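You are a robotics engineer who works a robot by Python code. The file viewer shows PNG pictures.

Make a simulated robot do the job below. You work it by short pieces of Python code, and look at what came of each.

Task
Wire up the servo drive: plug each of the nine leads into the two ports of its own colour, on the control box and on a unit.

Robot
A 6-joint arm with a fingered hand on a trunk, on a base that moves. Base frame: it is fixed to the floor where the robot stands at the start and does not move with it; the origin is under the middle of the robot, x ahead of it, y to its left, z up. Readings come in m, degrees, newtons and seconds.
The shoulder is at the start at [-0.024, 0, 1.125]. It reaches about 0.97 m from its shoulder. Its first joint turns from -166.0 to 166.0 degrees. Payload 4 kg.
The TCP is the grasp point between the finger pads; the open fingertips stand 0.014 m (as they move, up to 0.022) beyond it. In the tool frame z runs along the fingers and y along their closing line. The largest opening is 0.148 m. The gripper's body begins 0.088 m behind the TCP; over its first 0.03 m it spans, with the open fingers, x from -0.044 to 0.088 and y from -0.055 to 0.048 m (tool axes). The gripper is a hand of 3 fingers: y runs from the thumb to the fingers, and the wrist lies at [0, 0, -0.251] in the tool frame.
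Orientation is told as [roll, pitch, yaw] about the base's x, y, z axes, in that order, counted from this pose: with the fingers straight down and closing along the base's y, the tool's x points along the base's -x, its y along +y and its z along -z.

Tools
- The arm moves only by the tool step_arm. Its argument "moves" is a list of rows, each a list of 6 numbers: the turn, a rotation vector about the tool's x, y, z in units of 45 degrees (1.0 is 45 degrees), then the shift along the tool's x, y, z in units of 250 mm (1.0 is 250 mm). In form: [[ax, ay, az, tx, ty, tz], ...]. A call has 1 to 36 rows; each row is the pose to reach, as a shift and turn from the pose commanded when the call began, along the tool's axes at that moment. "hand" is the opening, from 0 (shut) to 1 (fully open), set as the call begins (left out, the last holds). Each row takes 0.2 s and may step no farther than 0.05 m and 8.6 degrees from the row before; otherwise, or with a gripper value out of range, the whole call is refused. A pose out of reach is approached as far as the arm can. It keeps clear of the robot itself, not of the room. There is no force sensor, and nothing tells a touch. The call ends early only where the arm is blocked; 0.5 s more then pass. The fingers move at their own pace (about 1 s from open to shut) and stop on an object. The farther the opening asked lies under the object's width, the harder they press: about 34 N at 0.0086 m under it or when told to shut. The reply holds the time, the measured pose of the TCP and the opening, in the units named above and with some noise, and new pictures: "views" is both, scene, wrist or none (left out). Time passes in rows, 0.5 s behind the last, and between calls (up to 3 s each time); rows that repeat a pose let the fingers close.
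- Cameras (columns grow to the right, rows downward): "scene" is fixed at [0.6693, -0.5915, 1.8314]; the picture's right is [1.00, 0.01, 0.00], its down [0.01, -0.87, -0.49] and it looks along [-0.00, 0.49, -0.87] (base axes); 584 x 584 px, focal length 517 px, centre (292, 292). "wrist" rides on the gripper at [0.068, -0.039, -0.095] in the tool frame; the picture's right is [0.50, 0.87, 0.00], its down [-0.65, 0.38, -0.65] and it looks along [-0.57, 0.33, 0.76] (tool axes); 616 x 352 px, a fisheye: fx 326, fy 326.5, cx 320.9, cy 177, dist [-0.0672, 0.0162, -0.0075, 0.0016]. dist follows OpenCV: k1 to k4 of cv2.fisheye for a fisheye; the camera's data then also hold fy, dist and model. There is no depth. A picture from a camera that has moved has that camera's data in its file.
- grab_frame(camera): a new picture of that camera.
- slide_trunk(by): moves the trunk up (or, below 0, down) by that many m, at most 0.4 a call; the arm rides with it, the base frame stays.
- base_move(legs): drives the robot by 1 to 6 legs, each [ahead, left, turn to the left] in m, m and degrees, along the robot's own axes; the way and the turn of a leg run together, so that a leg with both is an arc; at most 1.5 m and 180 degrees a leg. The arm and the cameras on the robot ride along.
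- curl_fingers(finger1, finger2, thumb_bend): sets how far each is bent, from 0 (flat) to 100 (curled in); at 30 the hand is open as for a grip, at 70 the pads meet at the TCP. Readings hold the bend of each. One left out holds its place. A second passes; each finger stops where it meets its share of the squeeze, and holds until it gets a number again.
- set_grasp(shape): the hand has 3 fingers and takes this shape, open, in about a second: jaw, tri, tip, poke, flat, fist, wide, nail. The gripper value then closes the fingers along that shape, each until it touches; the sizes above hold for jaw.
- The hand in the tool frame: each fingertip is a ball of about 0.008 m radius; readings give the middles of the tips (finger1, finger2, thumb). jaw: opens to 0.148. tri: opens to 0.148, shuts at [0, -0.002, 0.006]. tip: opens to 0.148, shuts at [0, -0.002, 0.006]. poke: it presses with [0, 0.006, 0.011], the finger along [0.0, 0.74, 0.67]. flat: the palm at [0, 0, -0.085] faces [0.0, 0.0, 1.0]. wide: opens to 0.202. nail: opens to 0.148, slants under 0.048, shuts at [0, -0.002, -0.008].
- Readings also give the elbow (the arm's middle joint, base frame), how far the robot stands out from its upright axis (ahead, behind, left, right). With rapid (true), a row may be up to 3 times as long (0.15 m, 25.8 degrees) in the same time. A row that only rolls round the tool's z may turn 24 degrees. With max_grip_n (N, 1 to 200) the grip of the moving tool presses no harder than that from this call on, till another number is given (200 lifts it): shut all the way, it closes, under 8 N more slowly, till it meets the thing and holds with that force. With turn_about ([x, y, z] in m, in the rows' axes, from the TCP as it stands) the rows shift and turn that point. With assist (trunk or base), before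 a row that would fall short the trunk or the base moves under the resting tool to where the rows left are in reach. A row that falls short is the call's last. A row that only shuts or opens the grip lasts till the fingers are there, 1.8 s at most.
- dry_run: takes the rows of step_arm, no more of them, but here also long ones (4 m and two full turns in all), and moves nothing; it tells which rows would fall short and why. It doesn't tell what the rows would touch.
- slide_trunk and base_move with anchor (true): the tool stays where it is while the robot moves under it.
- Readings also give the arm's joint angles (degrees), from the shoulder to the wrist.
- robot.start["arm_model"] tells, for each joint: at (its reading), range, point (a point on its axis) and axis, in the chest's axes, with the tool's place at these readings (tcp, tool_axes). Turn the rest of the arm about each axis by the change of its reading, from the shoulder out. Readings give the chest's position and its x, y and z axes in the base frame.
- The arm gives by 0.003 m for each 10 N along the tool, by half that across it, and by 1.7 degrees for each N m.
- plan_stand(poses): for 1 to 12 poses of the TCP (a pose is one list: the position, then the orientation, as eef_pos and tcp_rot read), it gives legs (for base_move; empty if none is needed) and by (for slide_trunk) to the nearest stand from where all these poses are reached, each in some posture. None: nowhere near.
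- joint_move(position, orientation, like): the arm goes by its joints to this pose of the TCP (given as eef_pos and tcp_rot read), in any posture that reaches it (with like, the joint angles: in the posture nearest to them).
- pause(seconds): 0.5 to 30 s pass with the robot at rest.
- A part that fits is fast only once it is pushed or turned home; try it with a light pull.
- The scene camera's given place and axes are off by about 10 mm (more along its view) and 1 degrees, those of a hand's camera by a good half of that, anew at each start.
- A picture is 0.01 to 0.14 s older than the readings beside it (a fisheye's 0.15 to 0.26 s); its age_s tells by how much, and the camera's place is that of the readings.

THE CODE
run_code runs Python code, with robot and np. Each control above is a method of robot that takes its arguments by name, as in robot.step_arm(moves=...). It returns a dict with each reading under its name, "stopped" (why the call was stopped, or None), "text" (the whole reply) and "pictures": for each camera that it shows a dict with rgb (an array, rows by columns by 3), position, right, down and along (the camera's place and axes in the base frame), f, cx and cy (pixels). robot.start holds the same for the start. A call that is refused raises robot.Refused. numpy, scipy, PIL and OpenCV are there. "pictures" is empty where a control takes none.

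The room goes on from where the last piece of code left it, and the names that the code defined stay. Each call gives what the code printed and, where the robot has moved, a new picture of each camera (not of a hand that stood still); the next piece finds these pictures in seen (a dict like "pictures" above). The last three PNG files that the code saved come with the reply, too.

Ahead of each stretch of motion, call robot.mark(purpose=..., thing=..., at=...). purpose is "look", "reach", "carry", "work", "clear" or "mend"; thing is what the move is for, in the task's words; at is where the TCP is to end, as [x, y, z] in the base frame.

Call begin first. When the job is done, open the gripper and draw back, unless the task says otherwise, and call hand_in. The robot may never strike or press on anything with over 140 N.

Request:
begin()

```text
The code runs in /workdir/runs/start0.
clock: 0.0
eef_pos: [0.3982, -0.1756, 1.1828]
tcp_rot: [0.0, 0.0, 0.0]
finger_gap: 0.1478
shape: jaw
bend: [30.0, 30.0, 30.0]
fingertips: [[0.0706, 0.0404, 0.0054], [-0.0714, 0.0413, 0.0056], [0.0, -0.0822, 0.0061]]
joint angles: [25.1, 4.8, 0.0, 92.9, 3.3, 75.4, -115.8]
elbow: [0.0884, -0.03, 1.4844]
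trunk travel left (down, up): [-0.275, 0.042]
robot x, y, heading: [0.0001, 0.0027, 0.1]
stands out: [0.48, 0.278, 0.349, 0.268]
chest position: [-0.0551, 0.0, 1.13]
chest axes: [[0.9912, 0.0, -0.1322], [0.0, 1.0, 0.0], [0.1322, 0.0, 0.9912]]
at 0 s; pictures: scene, wrist
```

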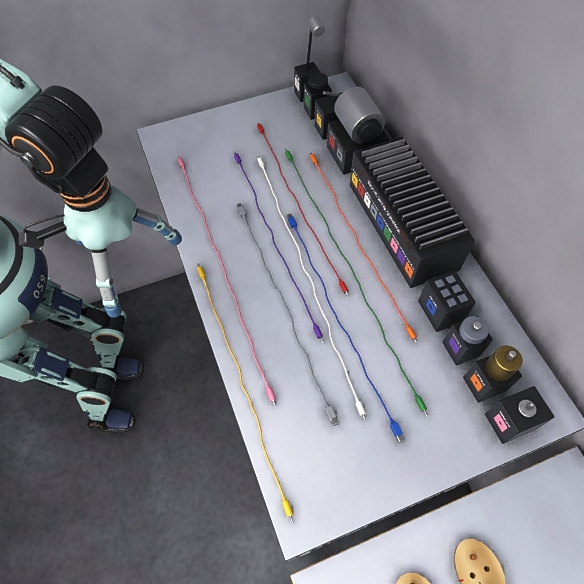

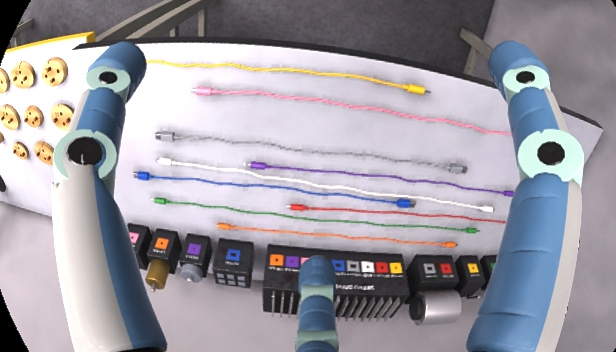

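```python
import cv2, os, json
from PIL import Image
s=robot.start
for k,v in s.items():
    if k not in('pictures',): print(k, ':', v)
for k,p in s['pictures'].items():
    print(k,{a:b for a,b in p.items() if a!='rgb'})
def up(rgb,box=None,f=3,name='a.png'):
    im=Image.fromarray(rgb)
    if box: im=im.crop(box)
    im=im.resize((int(im.width*f),int(im.height*f)),Image.BICUBIC); im.save(name)
up(s['pictures']['scene']['rgb'],(270,0,584,470),3,'a.png')
up(s['pictures']['wrist']['rgb'],None,2.5,'b.png')
print(os.listdir('.'))
```

```text
stopped : None
text : clock: 0.0
eef_pos: [0.3982, -0.1756, 1.1828]
tcp_rot: [0.0, 0.0, 0.0]
finger_gap: 0.1478
shape: jaw
bend: [30.0, 30.0, 30.0]
fingertips: [[0.0706, 0.0404, 0.0054], [-0.0714, 0.0413, 0.0056], [0.0, -0.0822, 0.0061]]
joint angles: [25.1, 4.8, 0.0, 92.9, 3.3, 75.4, -115.8]
elbow: [0.0884, -0.03, 1.4844]
trunk travel left (down, up): [-0.275, 0.042]
robot x, y, heading: [0.0001, 0.0027, 0.1]
stands out: [0.48, 0.278, 0.349, 0.268]
chest position: [-0.0551, 0.0, 1.13]
chest axes: [[0.9912, 0.0, -0.1322], [0.0, 1.0, 0.0], [0.1322, 0.0, 0.9912]]
clock : 0.0
eef_pos : [0.3982, -0.1756, 1.1828]
tcp_rot : [0.0, 0.0, 0.0]
finger_gap : 0.1478
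shape : jaw
bend : [30.0, 30.0, 30.0]
fingertips : [[0.0706, 0.0404, 0.0054], [-0.0714, 0.0413, 0.0056], [0.0, -0.0822, 0.0061]]
joint angles : [25.1, 4.8, 0.0, 92.9, 3.3, 75.4, -115.8]
elbow : [0.0884, -0.03, 1.4844]
trunk travel left (down, up) : [-0.275, 0.042]
robot x, y, heading : [0.0001, 0.0027, 0.1]
stands out : [0.48, 0.278, 0.349, 0.268]
chest position : [-0.0551, 0.0, 1.13]
chest axes : [[0.9912, 0.0, -0.1322], [0.0, 1.0, 0.0], [0.1322, 0.0, 0.9912]]
arm_model : {'at': [25.12, 4.81, 0.0, 92.92, 3.33, 75.38, -115.78], 'range': [[-164.0, 164.0], [-84.0, 118.0], [0.0, 0.0], [2.0, 147.0], [-164.0, 164.0], [-115.0, 115.0], [-172.0, 172.0]], 'point': [[0.03, 0.0, -0.1675], [0.03, 0.0, 0.0], [0.0385, -0.004, 0.1119], [0.0927, -0.0294, 0.3699], [0.1966, -0.0781, 0.3927], [0.4074, -0.177, 0.3611], [0.4167, -0.177, 0.2917]], 'axis': [[0.0, 0.0, -1.0], [0.4246, 0.9054, 0.0], [0.0, 0.0, 0.0], [0.4246, 0.9054, 0.0], [0.8972, -0.4207, -0.1345], [0.4309, 0.9006, 0.0576], [0.1327, -0.0001, -0.9912]], 'slides': [False, False, False, False, False, False, False], 'tcp': [0.4407, -0.177, 0.1126], 'tool_axes': [[-0.9912, -0.0002, -0.1327], [-0.0001, 1.0, -0.0001], [0.1327, -0.0001, -0.9912]]}
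scene {'position': array([ 0.6693, -0.5915,  1.8314]), 'right': array([1.    , 0.0093, 0.    ]), 'down': array([ 0.0081, -0.8692, -0.4944]), 'along': array([-0.0046,  0.4944, -0.8692]), 'f': 516.7, 'cx': 292.0, 'cy': 292.0, 'age_s': 0.116}
wrist {'position': array([ 0.3307, -0.2156,  1.2778]), 'right': array([-0.5005,  0.8657, -0.001 ]), 'down': array([0.6549, 0.3795, 0.6535]), 'along': array([ 0.5661,  0.3265, -0.7569]), 'f': 326.0, 'cx': 320.9, 'cy': 177.0, 'fy': 326.5, 'dist': array([-0.0672,  0.0162, -0.0075,  0.0016]), 'model': 'fisheye', 'age_s': 0.198}
['now.json', '.link', '.new', 'a.png', '.mark', '.shown', 'printed.txt', 'pics', 'b.png']
at 0 s; pictures: a.png, b.png
```

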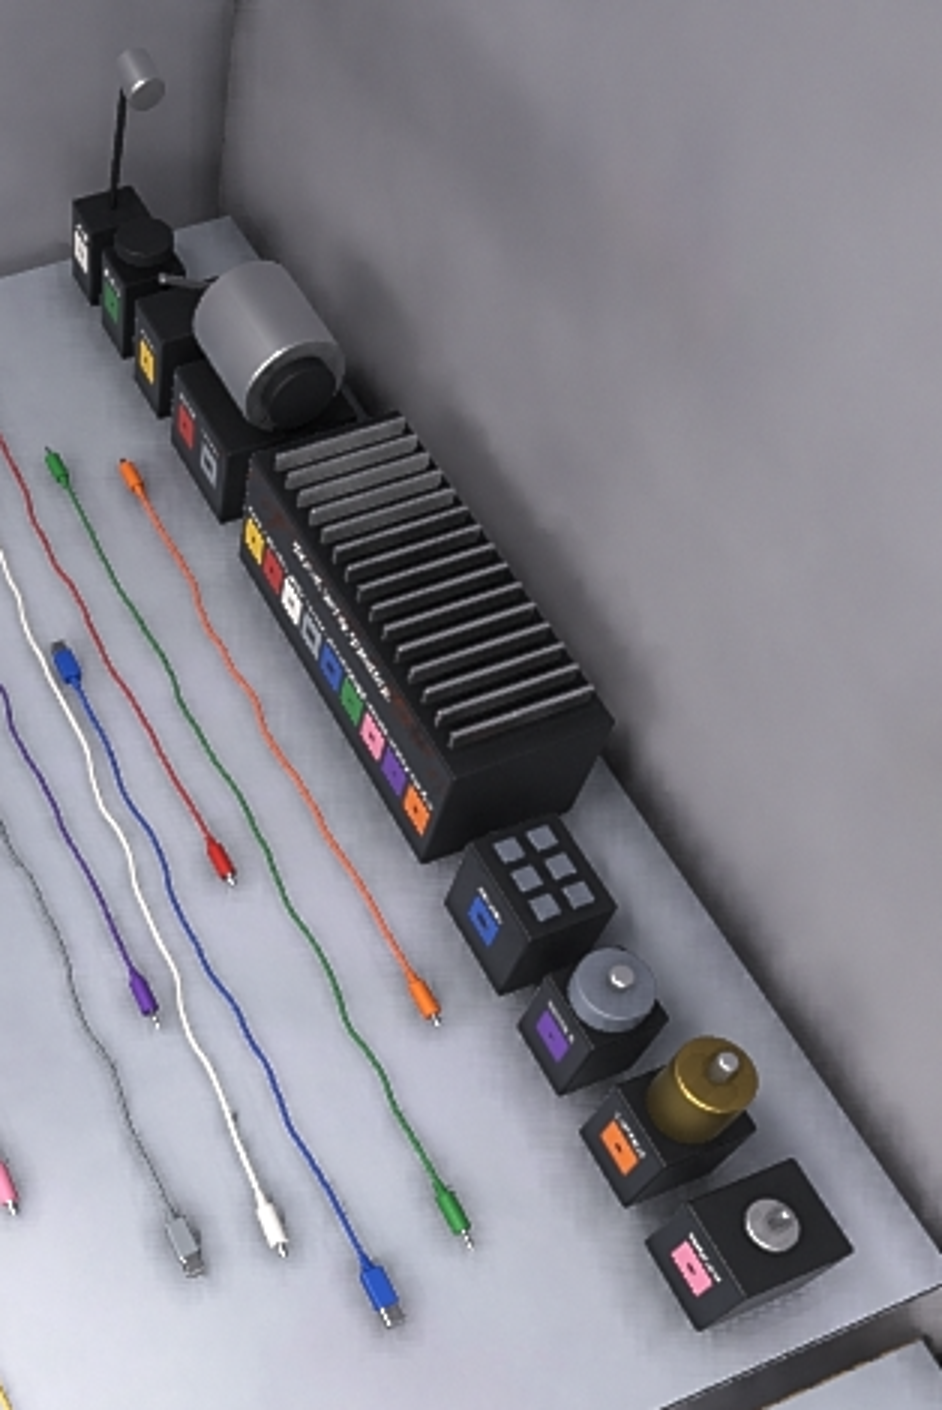

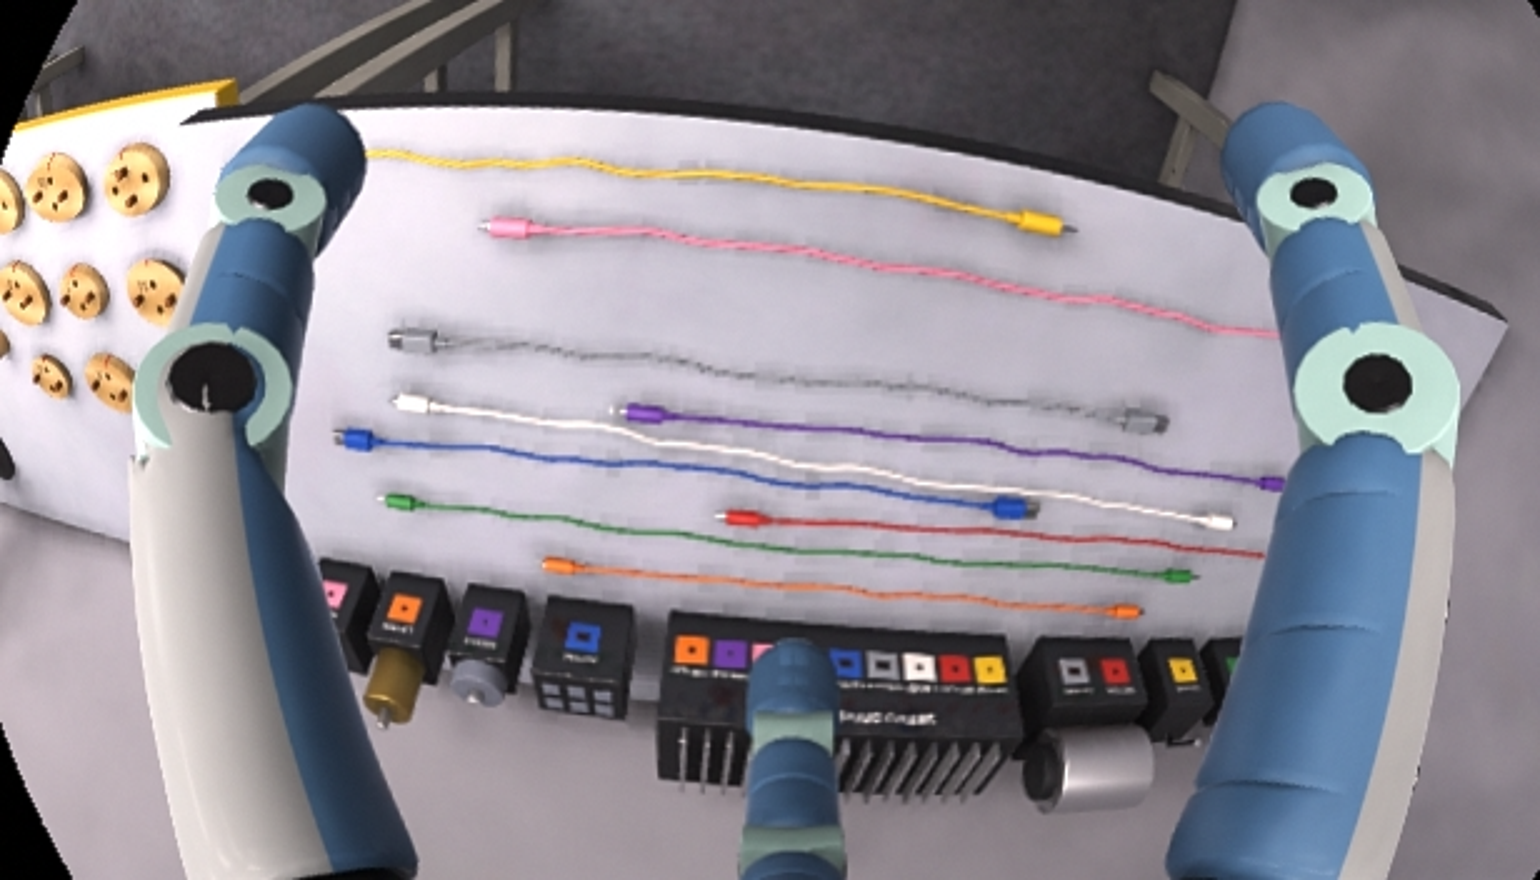

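```python
from scipy.spatial.transform import Rotation as Rot
r=robot.grab_frame(camera='scene'); print(r.keys()); print(r['text'])
def avg(cam,n=8):
    ims=[];p=None
    for i in range(n):
        r=robot.grab_frame(camera=cam); p=r['pictures'][cam]; ims.append(p['rgb'].astype(float))
    q=dict(p); q['rgb']=np.clip(np.mean(ims,0)+.5,0,255).astype(np.uint8); q['sd']=np.std(ims,0).mean(); q['f32']=np.mean(ims,0)
    q['r']={k:v for k,v in r.items() if k!='pictures'}
    return q
S0=avg('scene'); W0=avg('wrist'); print(S0['sd'],W0['sd'],W0['position'],W0['right'],W0['along'])
up(S0['rgb'],(130,100,450,330),4,'a.png'); up(S0['rgb'],(230,290,570,550),4,'b.png')
up(W0['rgb'],(110,190,520,330),4,'c.png')
print(open('now.json').read()[:1000]); print(os.listdir('pics'))
```

```text
dict_keys(['stopped', 'text', 'taken', 'pictures'])
taken
0.7214636862576562 7.09357072848409 [ 0.3307 -0.2156  1.2778] [-0.5005  0.8657 -0.001 ] [ 0.5661  0.3265 -0.7569]
{"scene": "pics/001_scene", "wrist": "pics/001_wrist"}
['001_scene.png', '016_wrist.json', '009_scene.png', '000_scene.png', '010_scene.png', '006_scene.png', '009_scene.json', '002_scene.png', '007_scene.png', '000_wrist.json', '000_scene.json', '018_wrist.json', '001_wrist.json', '014_wrist.json', '005_scene.png', '001_wrist.png', '013_wrist.png', '017_wrist.json', '005_scene.json', '003_scene.json', '003_scene.png', '000_wrist.png', '006_scene.json', '014_wrist.png', '012_wrist.json', '012_wrist.png', '007_scene.json', '015_wrist.json', '008_scene.png', '017_wrist.png', '004_scene.json', '015_wrist.png', '010_scene.json', '016_wrist.png', '002_scene.json', '004_scene.png', '018_wrist.png', '008_scene.json', '011_wrist.png', '001_scene.json', '011_wrist.json', '013_wrist.json']
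at 0 s; pictures: a.png, b.png, c.png
```

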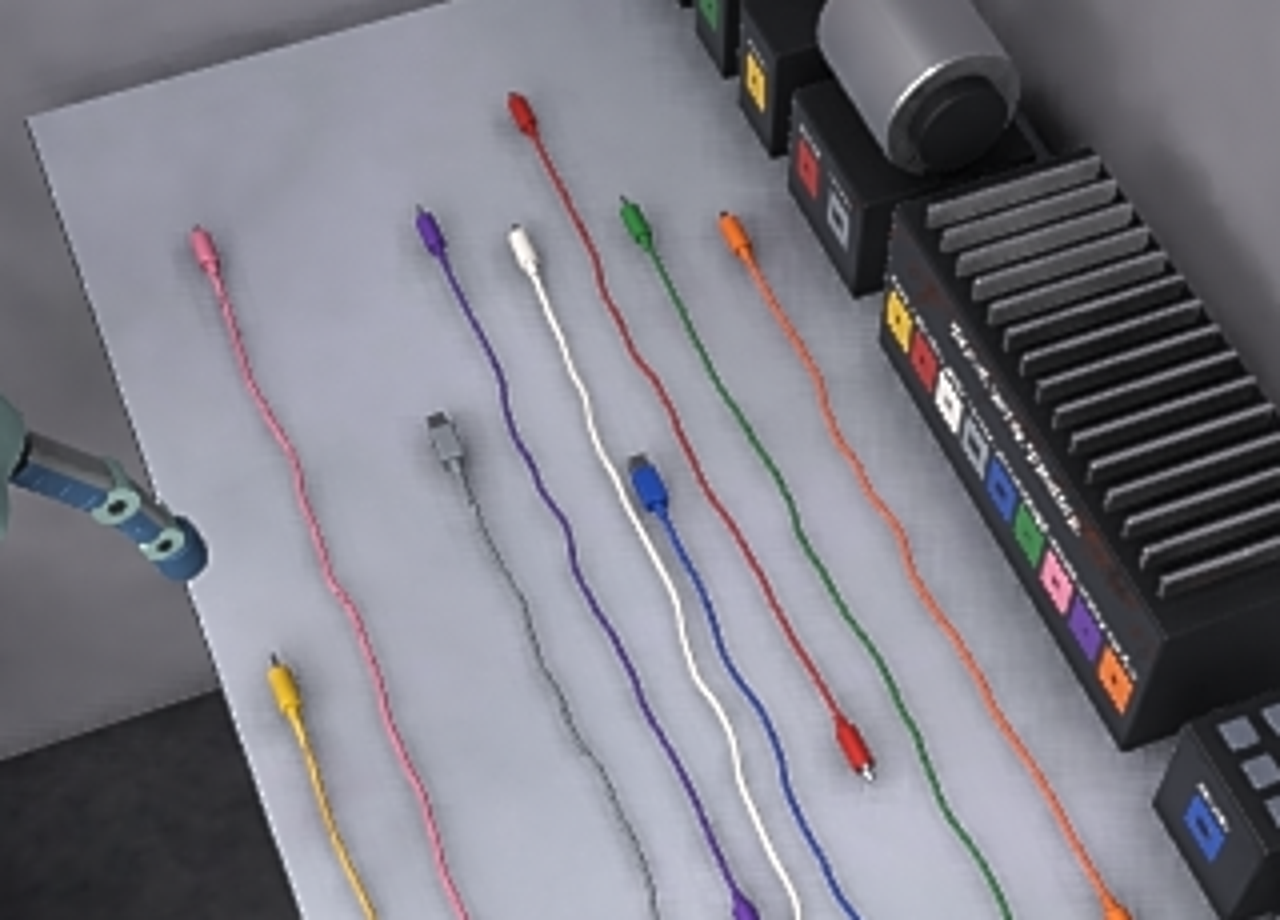

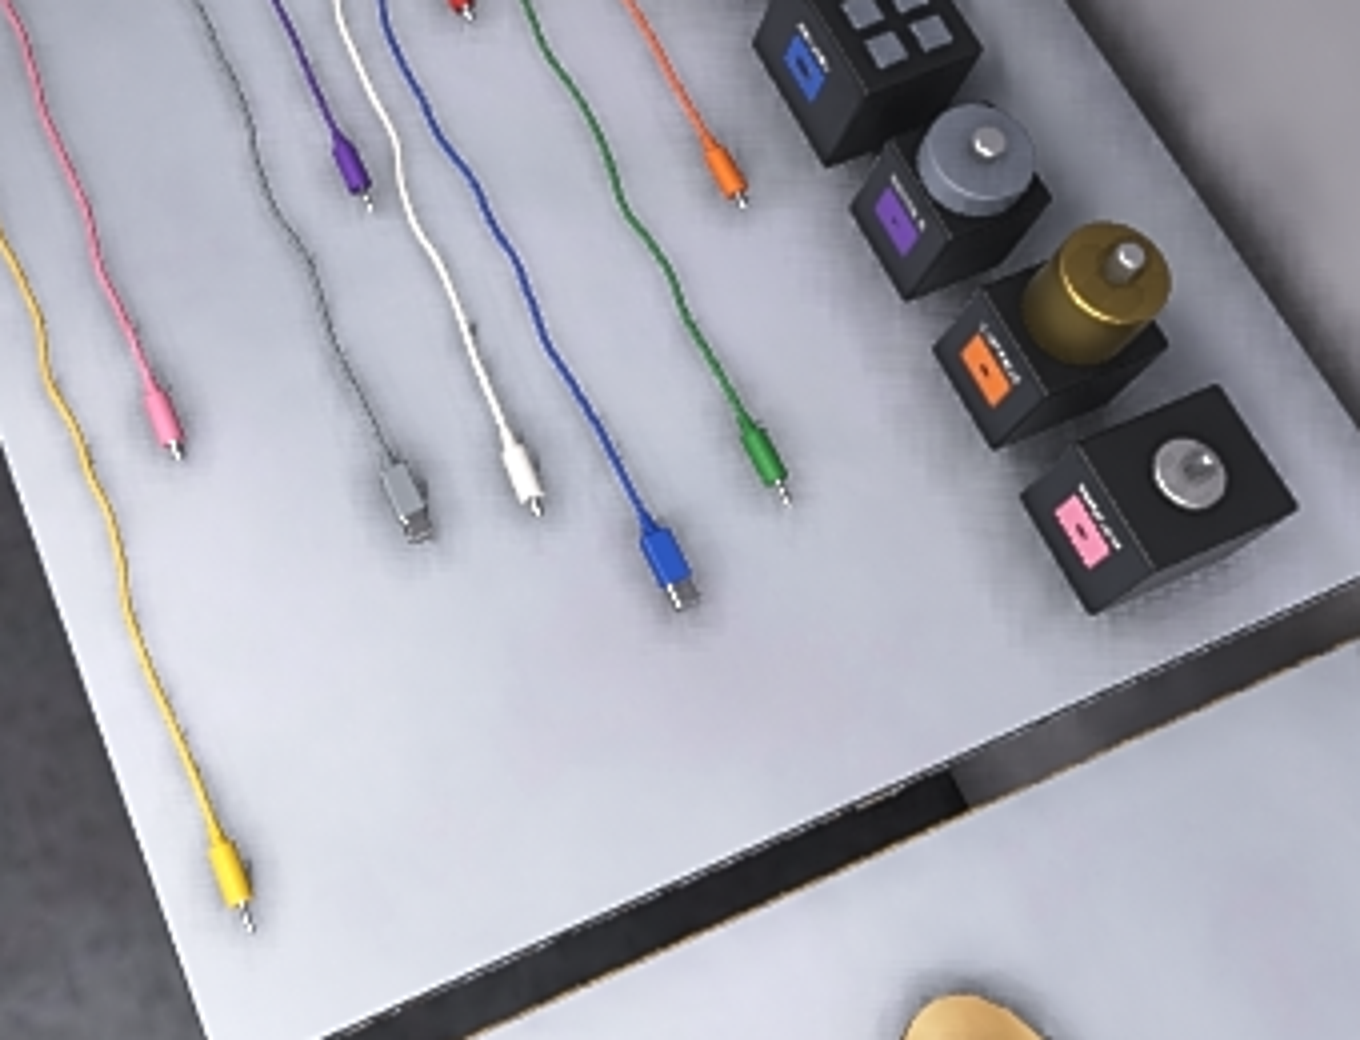

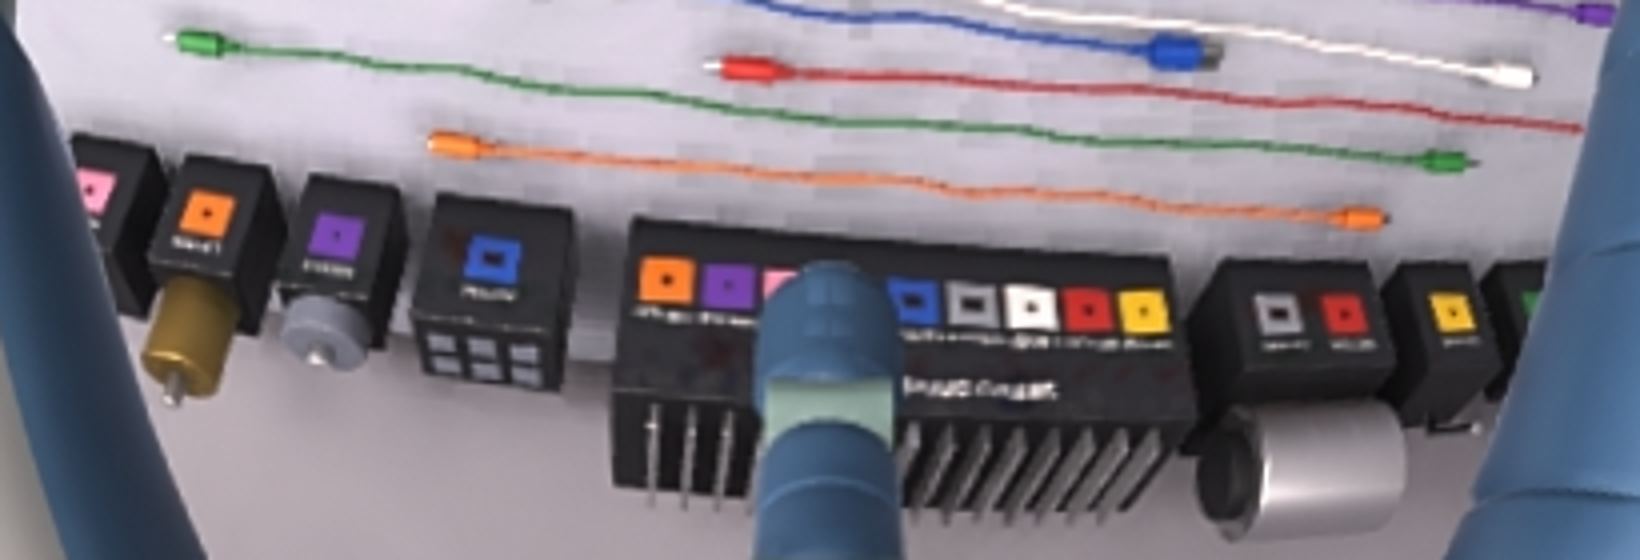

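```python
def camR(p): return np.array([p['right'],p['down'],p['along']],float).T  # cam->base
def ray_c(p,uv):
    uv=np.atleast_2d(np.array(uv,float))
    x=(uv[:,0]-p['cx'])/p['f']; y=(uv[:,1]-p['cy'])/p.get('fy',p['f'])
    if p.get('model')=='fisheye':
        k=p['dist']; td=np.hypot(x,y); t=td.copy()
        for i in range(20):
            t2=t*t; f=t*(1+k[0]*t2+k[1]*t2**2+k[2]*t2**3+k[3]*t2**4)-td
            t-=f/(1+3*k[0]*t2+5*k[1]*t2**2+7*k[2]*t2**3+9*k[3]*t2**4)
        s=np.sin(t)/np.maximum(td,1e-12); d=np.c_[x*s,y*s,np.cos(t)]
    else:
        d=np.c_[x,y,np.ones_like(x)]; d/=np.linalg.norm(d,axis=1)[:,None]
    return d
def ray(p,uv): return ray_c(p,uv)@camR(p).T
def proj_c(p,c):
    c=np.atleast_2d(c)
    if p.get('model')=='fisheye':
        k=p['dist']; r=np.hypot(c[:,0],c[:,1]); t=np.arctan2(r,c[:,2]); t2=t*t
        td=t*(1+k[0]*t2+k[1]*t2**2+k[2]*t2**3+k[3]*t2**4); s=td/np.maximum(r,1e-12)
        return np.c_[p['cx']+p['f']*c[:,0]*s,p['cy']+p['fy']*c[:,1]*s]
    return np.c_[p['cx']+p['f']*c[:,0]/c[:,2],p['cy']+p['f']*c[:,1]/c[:,2]]
def proj(p,X): return proj_c(p,(np.atleast_2d(X)-p['position'])@camR(p))
def tri(obs):
    A=np.zeros((3,3));b=np.zeros(3)
    for p,uv in obs:
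        d=ray(p,uv)[0]; M=np.eye(3)-np.outer(d,d); A+=M; b+=M@p['position']
    X=np.linalg.solve(A,b)
    return X,[np.linalg.norm(np.cross(X-p['position'],ray(p,uv)[0])) for p,uv in obs]
def onz(p,uv,z):
    d=ray(p,uv); return p['position']+d*((z-p['position'][2])/d[:,2])[:,None]
A=lambda x,y:(130+x/4,100+y/4); B=lambda x,y:(230+x/4,290+y/4); C=lambda x,y:(110+x/4,190+y/4); Wb=lambda x,y:(x/2.5,y/2.5); Sa=lambda x,y:(270+x/3,y/3)
M={'yelL':(A(284,688),Wb(1041,222)),'pinkR':(B(163,417),Wb(511,227)),'greyR':(B(403,491),Wb(420,342)),'greyL':(A(446,441),Wb(1140,419)),
'whR':(B(521,474),Wb(415,404)),'whL':(A(523,248),C(1512,75)),'blR':(B(665,558),Wb(359,439)),'blL':(A(649,487),C(1175,52)),'purR':(B(351,168),Wb(645,413)),
'redR':(A(853,747),C(748,69)),'grR':(B(763,455),C(200,43)),'grL':(A(635,221),C(1443,162)),'orR':(B(726,171),C(454,145)),'orL':(A(735,235),C(1363,218)),
'u_pink':(B(1081,531),C(89,190)),'u_or':(B(985,371),C(207,213)),'u_pur':(B(897,221),C(336,235)),'u_bl':(B(804,67),C(493,260)),
'c_or':(A(1115,680),C(667,280)),'c_pur':(A(1085,630),C(728,286)),'c_bl':(A(1000,490),C(913,301)),'c_grey':(A(974,445),C(972,304)),'c_wh':(A(948,402),C(1031,307)),'c_red':(A(923,361),C(1089,310)),'c_yel':(A(899,320),C(1145,312)),
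'u_grey':(A(838,222),C(1278,314)),'u_red':(A(807,168),C(1345,314)),'u_yel':(A(755,81),C(1453,313)),'corner':(A(26,119),Wb(1506,321))}
for k,(a,b) in M.items():
    X,e=tri([(S0,a),(W0,b)]); print(k,X.round(4),np.round(e,4))
```

```text
yelL [0.4467 0.0444 0.7902] [0.0077 0.0077]
pinkR [ 0.6167 -0.2646  0.8197] [0.0115 0.0115]
greyR [ 0.7375 -0.3017  0.8207] [0.0111 0.0111]
greyL [0.5341 0.2322 0.7895] [0.0059 0.0059]
whR [ 0.7971 -0.2925  0.822 ] [0.0103 0.0103]
whL [0.5765 0.3983 0.7945] [0.0017 0.0017]
blR [ 0.8642 -0.3344  0.822 ] [0.0113 0.0113]
blL [0.663  0.1867 0.8026] [0.006 0.006]
purR [ 0.7174 -0.122   0.814 ] [0.0095 0.0095]
redR [ 0.7786 -0.008   0.8143] [0.0086 0.0086]
grR [ 0.9179 -0.2835  0.8238] [0.0113 0.0113]
grL [0.6524 0.4148 0.8008] [0.0037 0.0037]
orR [ 0.9188 -0.1253  0.8195] [0.01 0.01]
orL [0.7192 0.4038 0.8011] [0.0026 0.0026]
u_pink [ 1.0533 -0.331   0.8632] [0.0109 0.0109]
u_or [ 1.023  -0.2515  0.8611] [0.0102 0.0102]
u_pur [ 0.9928 -0.1715  0.8593] [0.0102 0.0102]
u_bl [ 0.9578 -0.0816  0.8585] [0.009 0.009]
c_or [0.9219 0.0136 0.8549] [0.0078 0.0078]
c_pur [0.9087 0.0468 0.8546] [0.0078 0.0078]
c_bl [0.8697 0.1483 0.852 ] [0.0064 0.0064]
c_grey [0.8571 0.1824 0.8507] [0.0066 0.0066]
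c_wh [0.844  0.2167 0.8497] [0.006 0.006]
c_red [0.8311 0.251  0.8486] [0.005 0.005]
c_yel [0.8183 0.2859 0.8473] [0.0044 0.0044]
u_grey [0.7836 0.372  0.8458] [0.0028 0.0028]
u_red [0.7652 0.4208 0.8449] [0.0028 0.0028]
u_yel [0.7322 0.5043 0.844 ] [0.0016 0.0016]
corner [0.2032 0.5584 0.7615] [0.0044 0.0044]
at 0 s; pictures: none, as the robot has not moved
```

```python
from PIL import ImageDraw
from scipy.optimize import least_squares
R0=np.diag([-1.,1,-1])
def Rt(rpy): return Rot.from_euler('xyz',rpy,degrees=True).as_matrix()@R0
def rpy_of(R): return Rot.from_matrix(R@R0.T).as_euler('xyz',degrees=True)
def show(p,box=None,f=3,name='a.png',pts=None,lines=None,rgb=None,col=(0,255,255),grid=0,gamma=1):
    a=p['rgb'] if rgb is None else rgb
    if gamma!=1: a=(255*(a/255.)**gamma).astype(np.uint8)
    im=Image.fromarray(a)
    if box is None: box=(0,0,im.width,im.height)
    box=tuple(int(round(b)) for b in box)
    im=im.crop(box); im=im.resize((int(im.width*f),int(im.height*f)),Image.BICUBIC); d=ImageDraw.Draw(im)
    T=lambda q:((q[0]-box[0])*f,(q[1]-box[1])*f)
    if grid:
        for x in range((box[0]//grid+1)*grid,box[2],grid): d.line([T((x,box[1])),T((x,box[1]+6/f))],fill=(255,255,0)); d.text((T((x,0))[0]-8,8),str(x),fill=(255,255,0))
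        for y in range((box[1]//grid+1)*grid,box[3],grid): d.line([T((box[0],y)),T((box[0]+6/f,y))],fill=(255,255,0)); d.text((8,T((0,y))[1]-5),str(y),fill=(255,255,0))
    if pts is not None:
        for q in pts:
            x,y=T(q); d.line([x-5,y,x+5,y],fill=col); d.line([x,y-5,x,y+5],fill=col)
    if lines is not None:
        for L in lines: d.line([T(q) for q in L],fill=col)
    if name: im.save(name)
    return im
def ballring(p,X,r,n=36):
    d=X-p['position']; d/=np.linalg.norm(d); a=np.cross(d,[0.1,0.2,1]); a/=np.linalg.norm(a); b=np.cross(d,a); t=np.linspace(0,2*np.pi,n)
    return proj(p,X+r*(np.outer(np.cos(t),a)+np.outer(np.sin(t),b)))
tips=np.array(s['eef_pos'])+np.array(s['fingertips'])@Rt(s['tcp_rot']).T
show(S0,(0,150,200,440),5,'a.png',lines=[ballring(S0,t,.008) for t in tips],grid=20,gamma=.8)
show(W0,None,2.5,'b.png',lines=[ballring(W0,t,.008) for t in tips],grid=50)
```

```text
at 0 s; pictures: a.png, b.png
```

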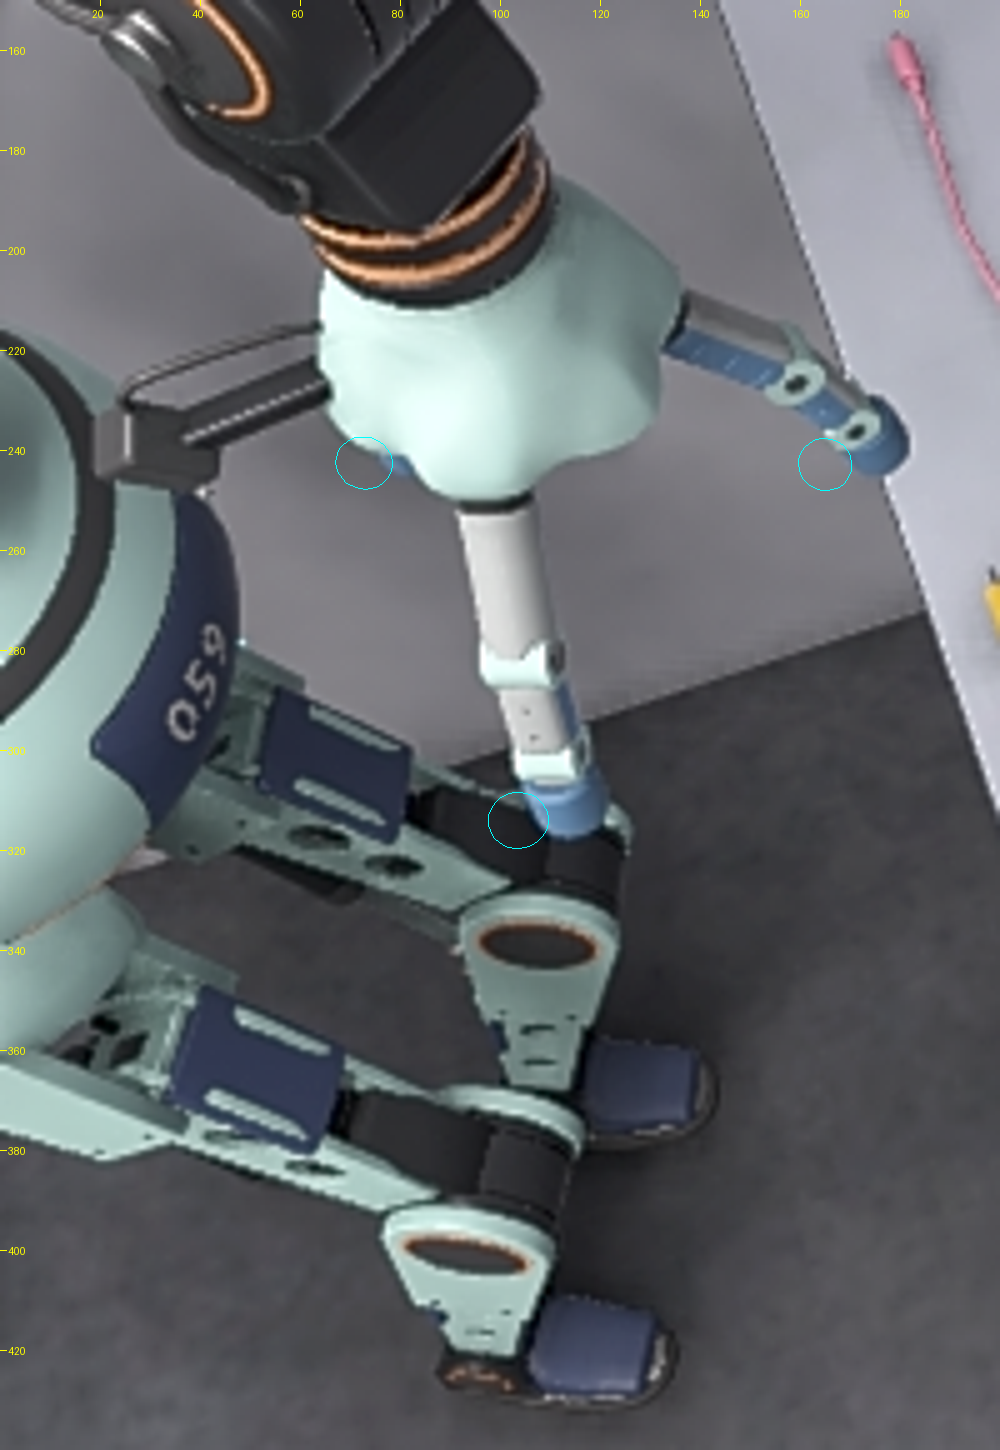

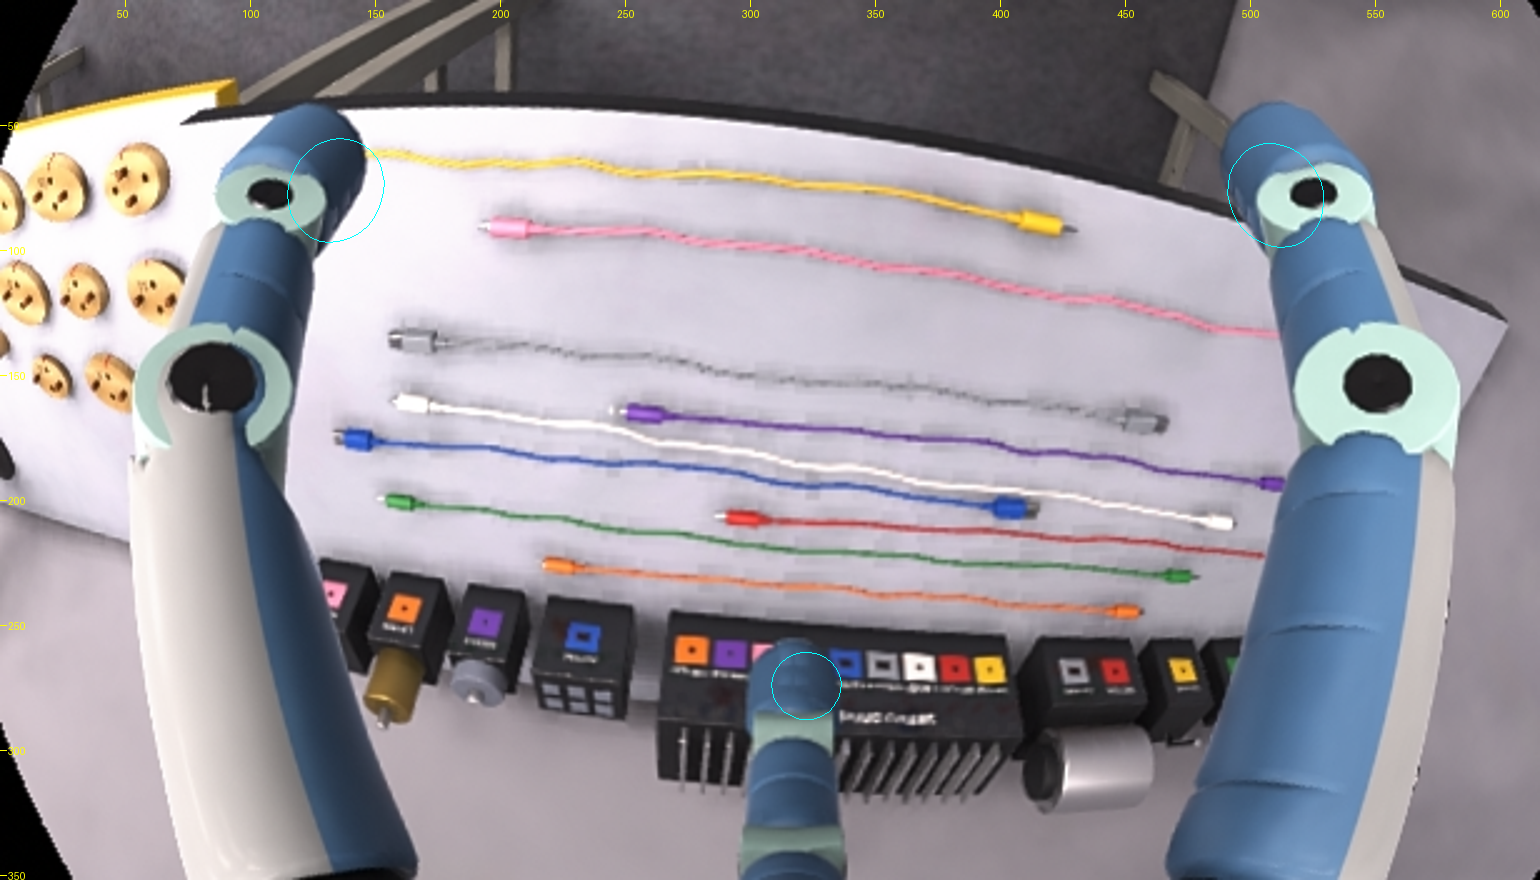

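```python
def corr(p,c):
    # c: dt in camera axes (3), rotvec in camera axes (3)
    R=camR(p); U,_,Vt=np.linalg.svd(R); R=U@Vt
    q=dict(p); q['position']=np.array(p['position'])+R@c[:3]; R2=R@Rot.from_rotvec(c[3:6]).as_matrix()
    q['right'],q['down'],q['along']=R2.T; return q
keys=list(M); X0=np.array([tri([(S0,M[k][0]),(W0,M[k][1])])[0] for k in keys])
isport=np.array([k[:2] in('u_','c_') for k in keys]); isplug=~isport&np.array([k!='corner' for k in keys])
Rh=Rt(s['tcp_rot']); e0=np.array(s['eef_pos'])
def fing(az,r,z,l): # az deg, l lateral
    a=np.radians(az); return np.array([r*np.cos(a)-l*np.sin(a),r*np.sin(a)+l*np.cos(a),z])
def res(x):
    cs,cw=x[:6],x[6:12]; zt,zp=x[12:14]; h=x[14:20]; X=x[20:].reshape(-1,3)
    S=corr(S0,cs);W=corr(W0,cw)
    r=[((proj(S,X)-np.array([M[k][0] for k in keys]))/0.4).ravel(),((proj(W,X)-np.array([M[k][1] for k in keys]))/0.4).ravel()]
    r.append(cs/np.array([.008,.008,.015,.015,.015,.015])); r.append(cw/np.array([.005,.005,.008,.009,.009,.009]))
    r.append((X[isplug,2]-zt-.007)/.001); r.append((X[isport,2]-zp)/.001); r.append([(X[keys.index('corner'),2]-zt)/.003])
    # joint pins
    for (rr,zz,l),ut,u1,us in [(h[:3],Wb(269,193),Wb(1313,192),(856/5,150+431/5)),(h[3:],Wb(212,378),Wb(1378,384),(796/5,150+383/5))]:
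        r.append((proj(W,e0+Rh@fing(-90,rr,zz,l))[0]-ut)/.7); r.append((proj(W,e0+Rh@fing(30,rr,zz,-l))[0]-u1)/.7)
        r.append((proj(S,e0+Rh@fing(150,rr,zz,l))[0]-us)/.7)
    r.append([(h[2]-.009)/.002,(h[5]-.010)/.002,(h[0]-.085)/.004,(h[1]+.002)/.005])
    return np.concatenate(r)
x0=np.r_[np.zeros(12),.81,.855,.085,-.002,.009,.075,-.025,.01,X0.ravel()]
o=least_squares(res,x0,loss='soft_l1'); x=o.x
cov=np.linalg.inv(o.jac.T@o.jac); sd=np.sqrt(np.diag(cov))
print(o.cost,x[:20].round(4),sd[:20].round(4))
CS,CW=x[:6].copy(),x[6:12].copy(); X=x[20:].reshape(-1,3); P0=dict(zip(keys,X))
cp=np.array([P0[k] for k in keys if k[:2]=='c_']); d=np.linalg.svd(cp-cp.mean(0))[2][0]; d*=np.sign(d[1]); TH=np.degrees(np.arctan2(-d[0],d[1])); print('heading',TH)
RT=Rot.from_euler('z',TH,degrees=True).as_matrix()
for k in keys: print(k,P0[k].round(4),(P0[k]@RT).round(4))
```

```text
18.289971080955503 [-0.0016  0.0093 -0.0093 -0.0045 -0.0105  0.0035  0.002  -0.0027  0.0081
  0.0017  0.0032 -0.0022  0.8039  0.8491  0.0789 -0.0073  0.0087  0.0669
 -0.0394  0.0093] [0.0058 0.0045 0.0155 0.0038 0.0048 0.003  0.0005 0.0039 0.0046 0.004
 0.0031 0.0019 0.0108 0.0103 0.0019 0.006  0.0017 0.0016 0.006  0.0019]
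heading 22.338277909901006
yelL [0.4375 0.0247 0.8109] [ 0.4141 -0.1434  0.8109]
pinkR [ 0.6096 -0.2688  0.8112] [ 0.4617 -0.4803  0.8112]
greyR [ 0.7313 -0.3056  0.8108] [ 0.5602 -0.5606  0.8108]
greyL [0.5211 0.2032 0.8107] [ 0.5592 -0.0101  0.8107]
whR [ 0.7912 -0.2961  0.8111] [ 0.6193 -0.5746  0.8111]
whL [0.5626 0.3678 0.811 ] [0.6602 0.1264 0.811 ]
blR [ 0.8594 -0.3382  0.8106] [ 0.6664 -0.6394  0.8106]
blL [0.6486 0.1698 0.811 ] [ 0.6645 -0.0895  0.811 ]
purR [ 0.7073 -0.1271  0.8107] [ 0.6059 -0.3864  0.8107]
redR [ 0.7673 -0.0143  0.8113] [ 0.7043 -0.3049  0.8113]
grR [ 0.9133 -0.2865  0.8112] [ 0.7359 -0.6121  0.8112]
grL [0.6374 0.3899 0.8111] [0.7378 0.1184 0.8111]
orR [ 0.9107 -0.1287  0.8109] [ 0.7935 -0.4652  0.8109]
orL [0.7028 0.38   0.8107] [0.7945 0.0844 0.8107]
u_pink [ 1.0514 -0.3339  0.8492] [ 0.8456 -0.7084  0.8492]
u_or [ 1.0189 -0.2541  0.8489] [ 0.8458 -0.6223  0.8489]
u_pur [ 0.9866 -0.1741  0.8489] [ 0.8464 -0.536   0.8489]
u_bl [ 0.9498 -0.0846  0.8493] [ 0.8464 -0.4393  0.8493]
c_or [0.9113 0.0087 0.8489] [ 0.8462 -0.3384  0.8489]
c_pur [0.8977 0.0413 0.8491] [ 0.846  -0.303   0.8491]
c_bl [0.8567 0.14   0.8492] [ 0.8457 -0.1962  0.8492]
c_grey [0.8436 0.1728 0.8491] [ 0.8459 -0.1608  0.8491]
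c_wh [0.83   0.2058 0.8491] [ 0.8459 -0.1251  0.8491]
c_red [0.8165 0.2387 0.8491] [ 0.8459 -0.0896  0.8491]
c_yel [0.8033 0.2719 0.849 ] [ 0.8463 -0.0538  0.849 ]
u_grey [0.7681 0.3546 0.8492] [0.8453 0.036  0.8492]
u_red [0.7496 0.4013 0.8492] [0.8459 0.0863 0.8492]
u_yel [0.7168 0.4817 0.8493] [0.8461 0.1732 0.8493]
corner [0.2095 0.494  0.8029] [0.3815 0.3773 0.8029]
at 0 s; pictures: none, as the robot has not moved
```

```python
S=corr(S0,CS); W=corr(W0,CW)
def onplane(p,uv,n,d):
    r=ray(p,uv); n=np.array(n,float); return p['position']+r*((d-p['position']@n)/(r@n))[:,None]
for nm,uv,y in [('chest',(47,275),0),('chest2',(30,315),0),('pelvis',(27,345),0),('kneeL',(126,318),.1),('kneeR',(116,378),-.1),('toeL',(143,368),.1),('toeR',(135,420),-.1)]:
    print(nm,onplane(S,uv,[0,1,0],y).round(3))
print('wall floor',(onz(S,[(185,272),(120,293)],0)@RT).round(3))
print('table corners',(onz(S,[(136.5,130),(346,72),(286,559),(583,429)],.804)@RT).round(3))
nU=RT[:,0]
for nm,uv in [('box top R',Sa(455,778)),('box top L',Sa(250,455)),('box bot R',Sa(420,862)),('box botL',Sa(240,550)),('u_green',Sa(111,302)),('u_white',Sa(80,247)),('motor top',Sa(176,369)),('blue top',Sa(470,843)),('pink top',Sa(680,1205)),('fin',Sa(450,737))]:
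    print(nm,(onplane(S,uv,nU,.846)@RT).round(3))
pl={'yelR':B(230,874),'pinkL':A(205,247),'purL':A(431,233),'redL':A(522,113)}
for k,uv in pl.items(): P0[k]=onz(S,uv,.811)[0]; print(k,(P0[k]@RT).round(3))
def T2B(u,v,z): return RT@np.array([u,v,z])
def Rtool(yaw,tilt):  # yaw in table frame of the plug's pointing direction; hand leans back by tilt
    return Rot.from_euler('z',TH+yaw,degrees=True).as_matrix()@Rot.from_euler('y',-tilt,degrees=True).as_matrix()@R0
print(Rtool(0,25).round(3),rpy_of(Rtool(0,25)))
ps=[list(T2B(.825,v,.85))+list(rpy_of(Rtool(0,25))) for v in(-.622,-.338,.086)]+[list(T2B(.794,.084,.812))+list(rpy_of(Rtool(90,25))),list(T2B(.794,-.465,.812))+list(rpy_of(Rtool(-90,25)))]
r=robot.plan_stand(poses=[[float(a) for a in p] for p in ps]); print(r['text'])
show(S0,(0,0,300,584),2.5,'a.png',gamma=.7)
```

```text
chest [[0.092 0.    0.835]]
chest2 [[-0.039  0.     0.632]]
pelvis [[-0.139  0.     0.434]]
kneeL [[0.133 0.1   0.415]]
kneeR [[ 0.144 -0.1    0.433]]
toeL [[ 0.074  0.1   -0.011]]
toeR [[ 0.077 -0.1   -0.006]]
wall floor [[ 0.372  0.411  0.   ]
 [ 0.098  0.414 -0.   ]]
table corners [[ 0.381  0.376  0.804]
 [ 1.023  0.375  0.804]
 [ 0.381 -0.77   0.804]
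 [ 1.011 -0.775  0.804]]
box top R [[ 0.846 -0.364  0.929]]
box top L [[ 0.846 -0.03   0.923]]
box bot R [[ 0.846 -0.361  0.808]]
box botL [[ 0.846 -0.034  0.815]]
u_green [[0.846 0.255 0.849]]
u_white [[0.846 0.332 0.853]]
motor top [[0.846 0.112 0.891]]
blue top [[ 0.846 -0.4    0.897]]
pink top [[ 0.846 -0.675  0.882]]
fin [[ 0.846 -0.346  0.955]]
yelR [ 0.414 -0.695  0.811]
pinkL [0.465 0.207 0.811]
purL [0.608 0.161 0.811]
redL [0.702 0.243 0.811]
[[-0.838 -0.38   0.391]
 [-0.344  0.925  0.161]
 [-0.423  0.    -0.906]] [ 1.59027734e-15 -2.50000000e+01  2.23382779e+01]
legs: [[0.375, -0.075, 0.0]]
by: -0.1
at 0 s; pictures: scene, wrist, a.png
```

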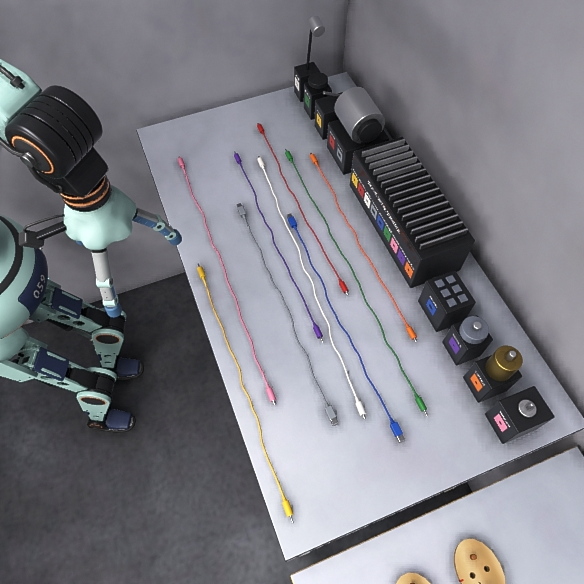

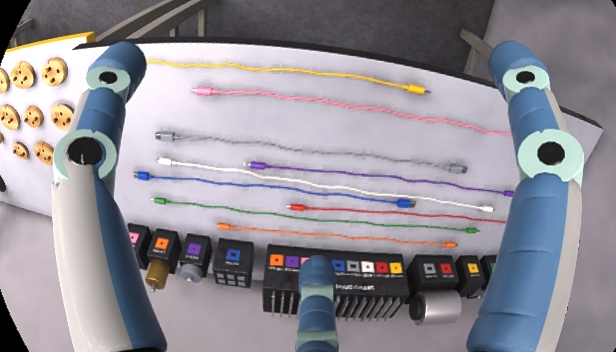

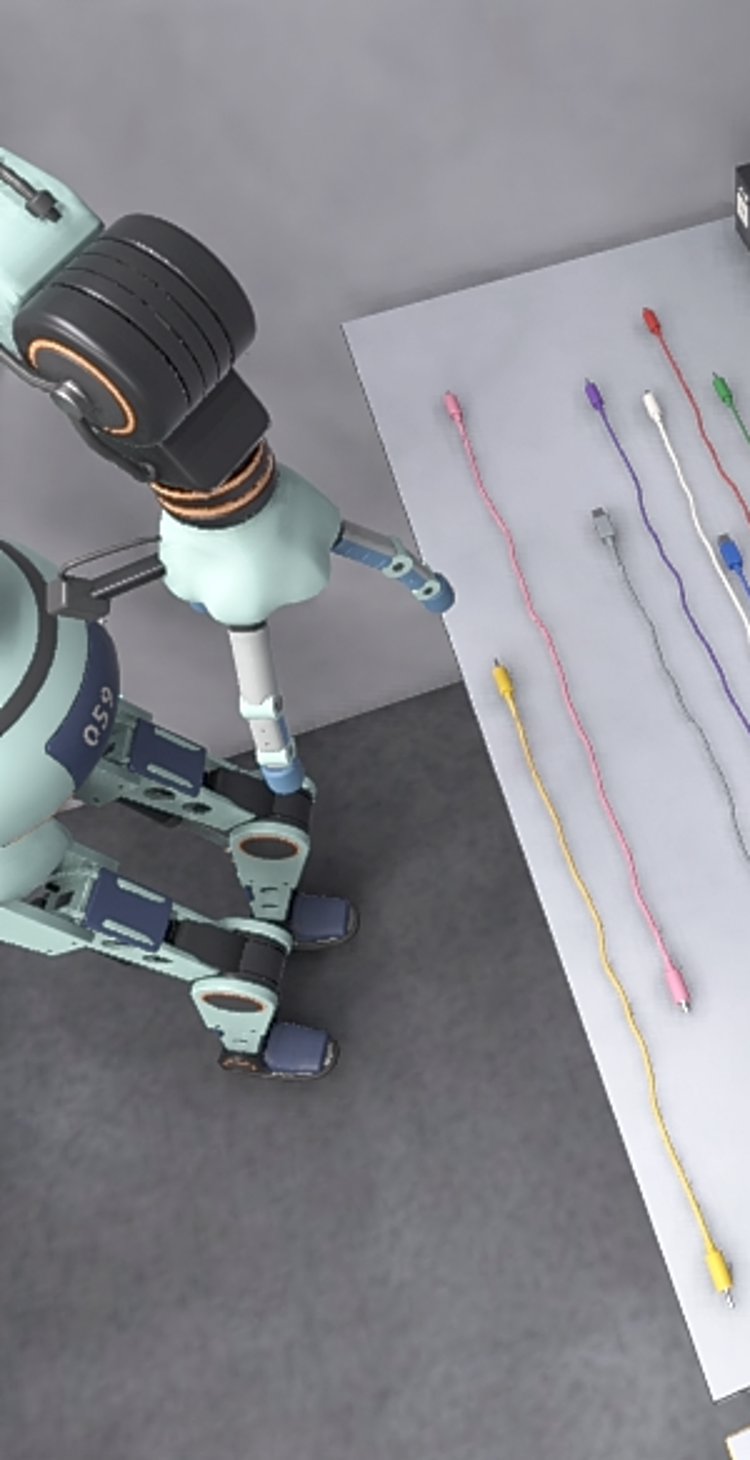

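```python
am=s['arm_model']; JI=[0,1,3,4,5,6]
AP=np.array(am['point'])[JI]; AX=np.array(am['axis'])[JI]; AX/=np.linalg.norm(AX,axis=1)[:,None]; Q0=np.array(am['at'])[JI]; QR=np.array(am['range'])[JI]
TC=np.array(am['tcp']); TA=np.array(am['tool_axes']).T
def fk(q,allp=False):
    R=np.eye(3);t=np.zeros(3);pts=[]
    for i in range(6):
        pts.append(R@AP[i]+t)
        Ri=Rot.from_rotvec(AX[i]*np.radians(q[i]-Q0[i])).as_matrix(); t=t+R@(AP[i]-Ri@AP[i]); R=R@Ri
    if allp: return R@TC+t,R@TA,pts
    return R@TC+t,R@TA
CH0=np.array(s['chest position']); CA0=np.array(s['chest axes']).T
def chest_at(u,v,h):
    Rz=Rot.from_euler('z',TH+h,degrees=True).as_matrix(); return T2B(u,v,0)+Rz@CH0,Rz@CA0
def ik(p,R,ch,q0=None):
    pc=ch[1].T@(p-ch[0]); Rc=ch[1].T@R
    def f(q):
        a,b=fk(q); return np.r_[a-pc,.3*Rot.from_matrix(b@Rc.T).as_rotvec()]
    if q0 is None: q0=np.array([0,35,60,0,60,-90.])
    o=least_squares(f,np.clip(q0,QR[:,0]+.1,QR[:,1]-.1),bounds=(QR[:,0],QR[:,1])); return o.x,np.linalg.norm(o.fun)
tab={k:v@RT for k,v in P0.items()}
tab['u_green']=np.array([.846,.255,.849]);tab['u_white']=np.array([.846,.332,.849]);tab['c_green']=np.array([.846,-.232,.849]);tab['c_pink']=np.array([.846,-.267,.849])
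for st in [(.22,-.21,0)]:
    ch=chest_at(*st); print(st)
    for k,t in tab.items():
        if k=='corner':continue
        if k[1]=='_': p=T2B(t[0]-.02,t[1],t[2]);R=Rtool(0,20)
        else: p=T2B(*t);R=Rtool(90 if k[-1]=='L' else -90,20)
        q,e=ik(p,R,ch); print('  ',k,q.round(0),round(e,4))
```

```text
(0.22, -0.21, 0)
   yelL [   5.   33.  147.  -86.  -21. -102.] 0.0347
   pinkR [  34.   33.  137. -123.   15.   89.] 0.0
   greyR [ 35.  40. 114. -55.  15.  18.] 0.0
   greyL [ -25.   33.  123.   20.   14. -172.] 0.0623
   whR [ 33.  44. 102. -38.  21.   2.] 0.0
   whL [ -30.   46.   95.   25.   26. -172.] 0.0179
   blR [ 36.  52.  83. -25.  29. -14.] 0.0
   blL [ -13.   39.  108.   11.   25. -172.] 0.0773
   purR [ 12.  37. 120. -58.  21.  43.] 0.0
   redR [  1.  43. 101. -38.  34.  32.] 0.0
   grR [ 30.  57.  71. -22.  38. -13.] 0.0
   grL [ -25.   53.   78.   22.   37. -172.] 0.0127
   orR [ 16.  56.  72. -26.  43.   3.] 0.0
   orL [ -20.   58.   65.   20.   45. -172.] 0.0165
   u_pink [  42.   82.   12.   20.   65. -137.] 0.0124
   u_or [  37.   63.   50.   23.   46. -140.] 0.0
   u_pur [  31.   54.   69.   24.   35. -138.] 0.0
   u_bl [  23.   48.   82.   24.   26. -132.] 0.0
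   c_or [  13.   44.   90.   18.   20. -119.] 0.0
   c_pur [  10.   43.   92.   14.   18. -112.] 0.0
   c_bl [ -1.  42.  94.  -2.  16. -86.] 0.0
   c_grey [ -5.  42.  93.  -8.  17. -78.] 0.0
   c_wh [ -9.  43.  92. -13.  18. -69.] 0.0
   c_red [-12.  44.  91. -17.  19. -62.] 0.0
   c_yel [-16.  45.  88. -20.  21. -57.] 0.0
   u_grey [-24.  49.  80. -24.  28. -46.] 0.0
   u_red [-28.  52.  74. -25.  32. -43.] 0.0
   u_yel [-35.  60.  57. -23.  42. -40.] 0.0
   yelR [ 60.  43. 113. -46.   5. -13.] 0.0
   pinkL [ -51.   40.  116.   43.    8. -172.] 0.0139
   purL [ -35.   44.  101.   30.   21. -172.] 0.0125
   redL [ -36.   57.   71.   20.   36. -161.] 0.0
   u_green [-40.  75.  27. -21.  59. -42.] 0.0
   u_white [-45.  82.  12. -21.  62. -40.] 0.0362
   c_green [  2.  42.  94.   4.  17. -96.] 0.0
   c_pink [   6.   42.   93.    9.   17. -104.] 0.0
at 0 s; pictures: none, as the robot has not moved
```

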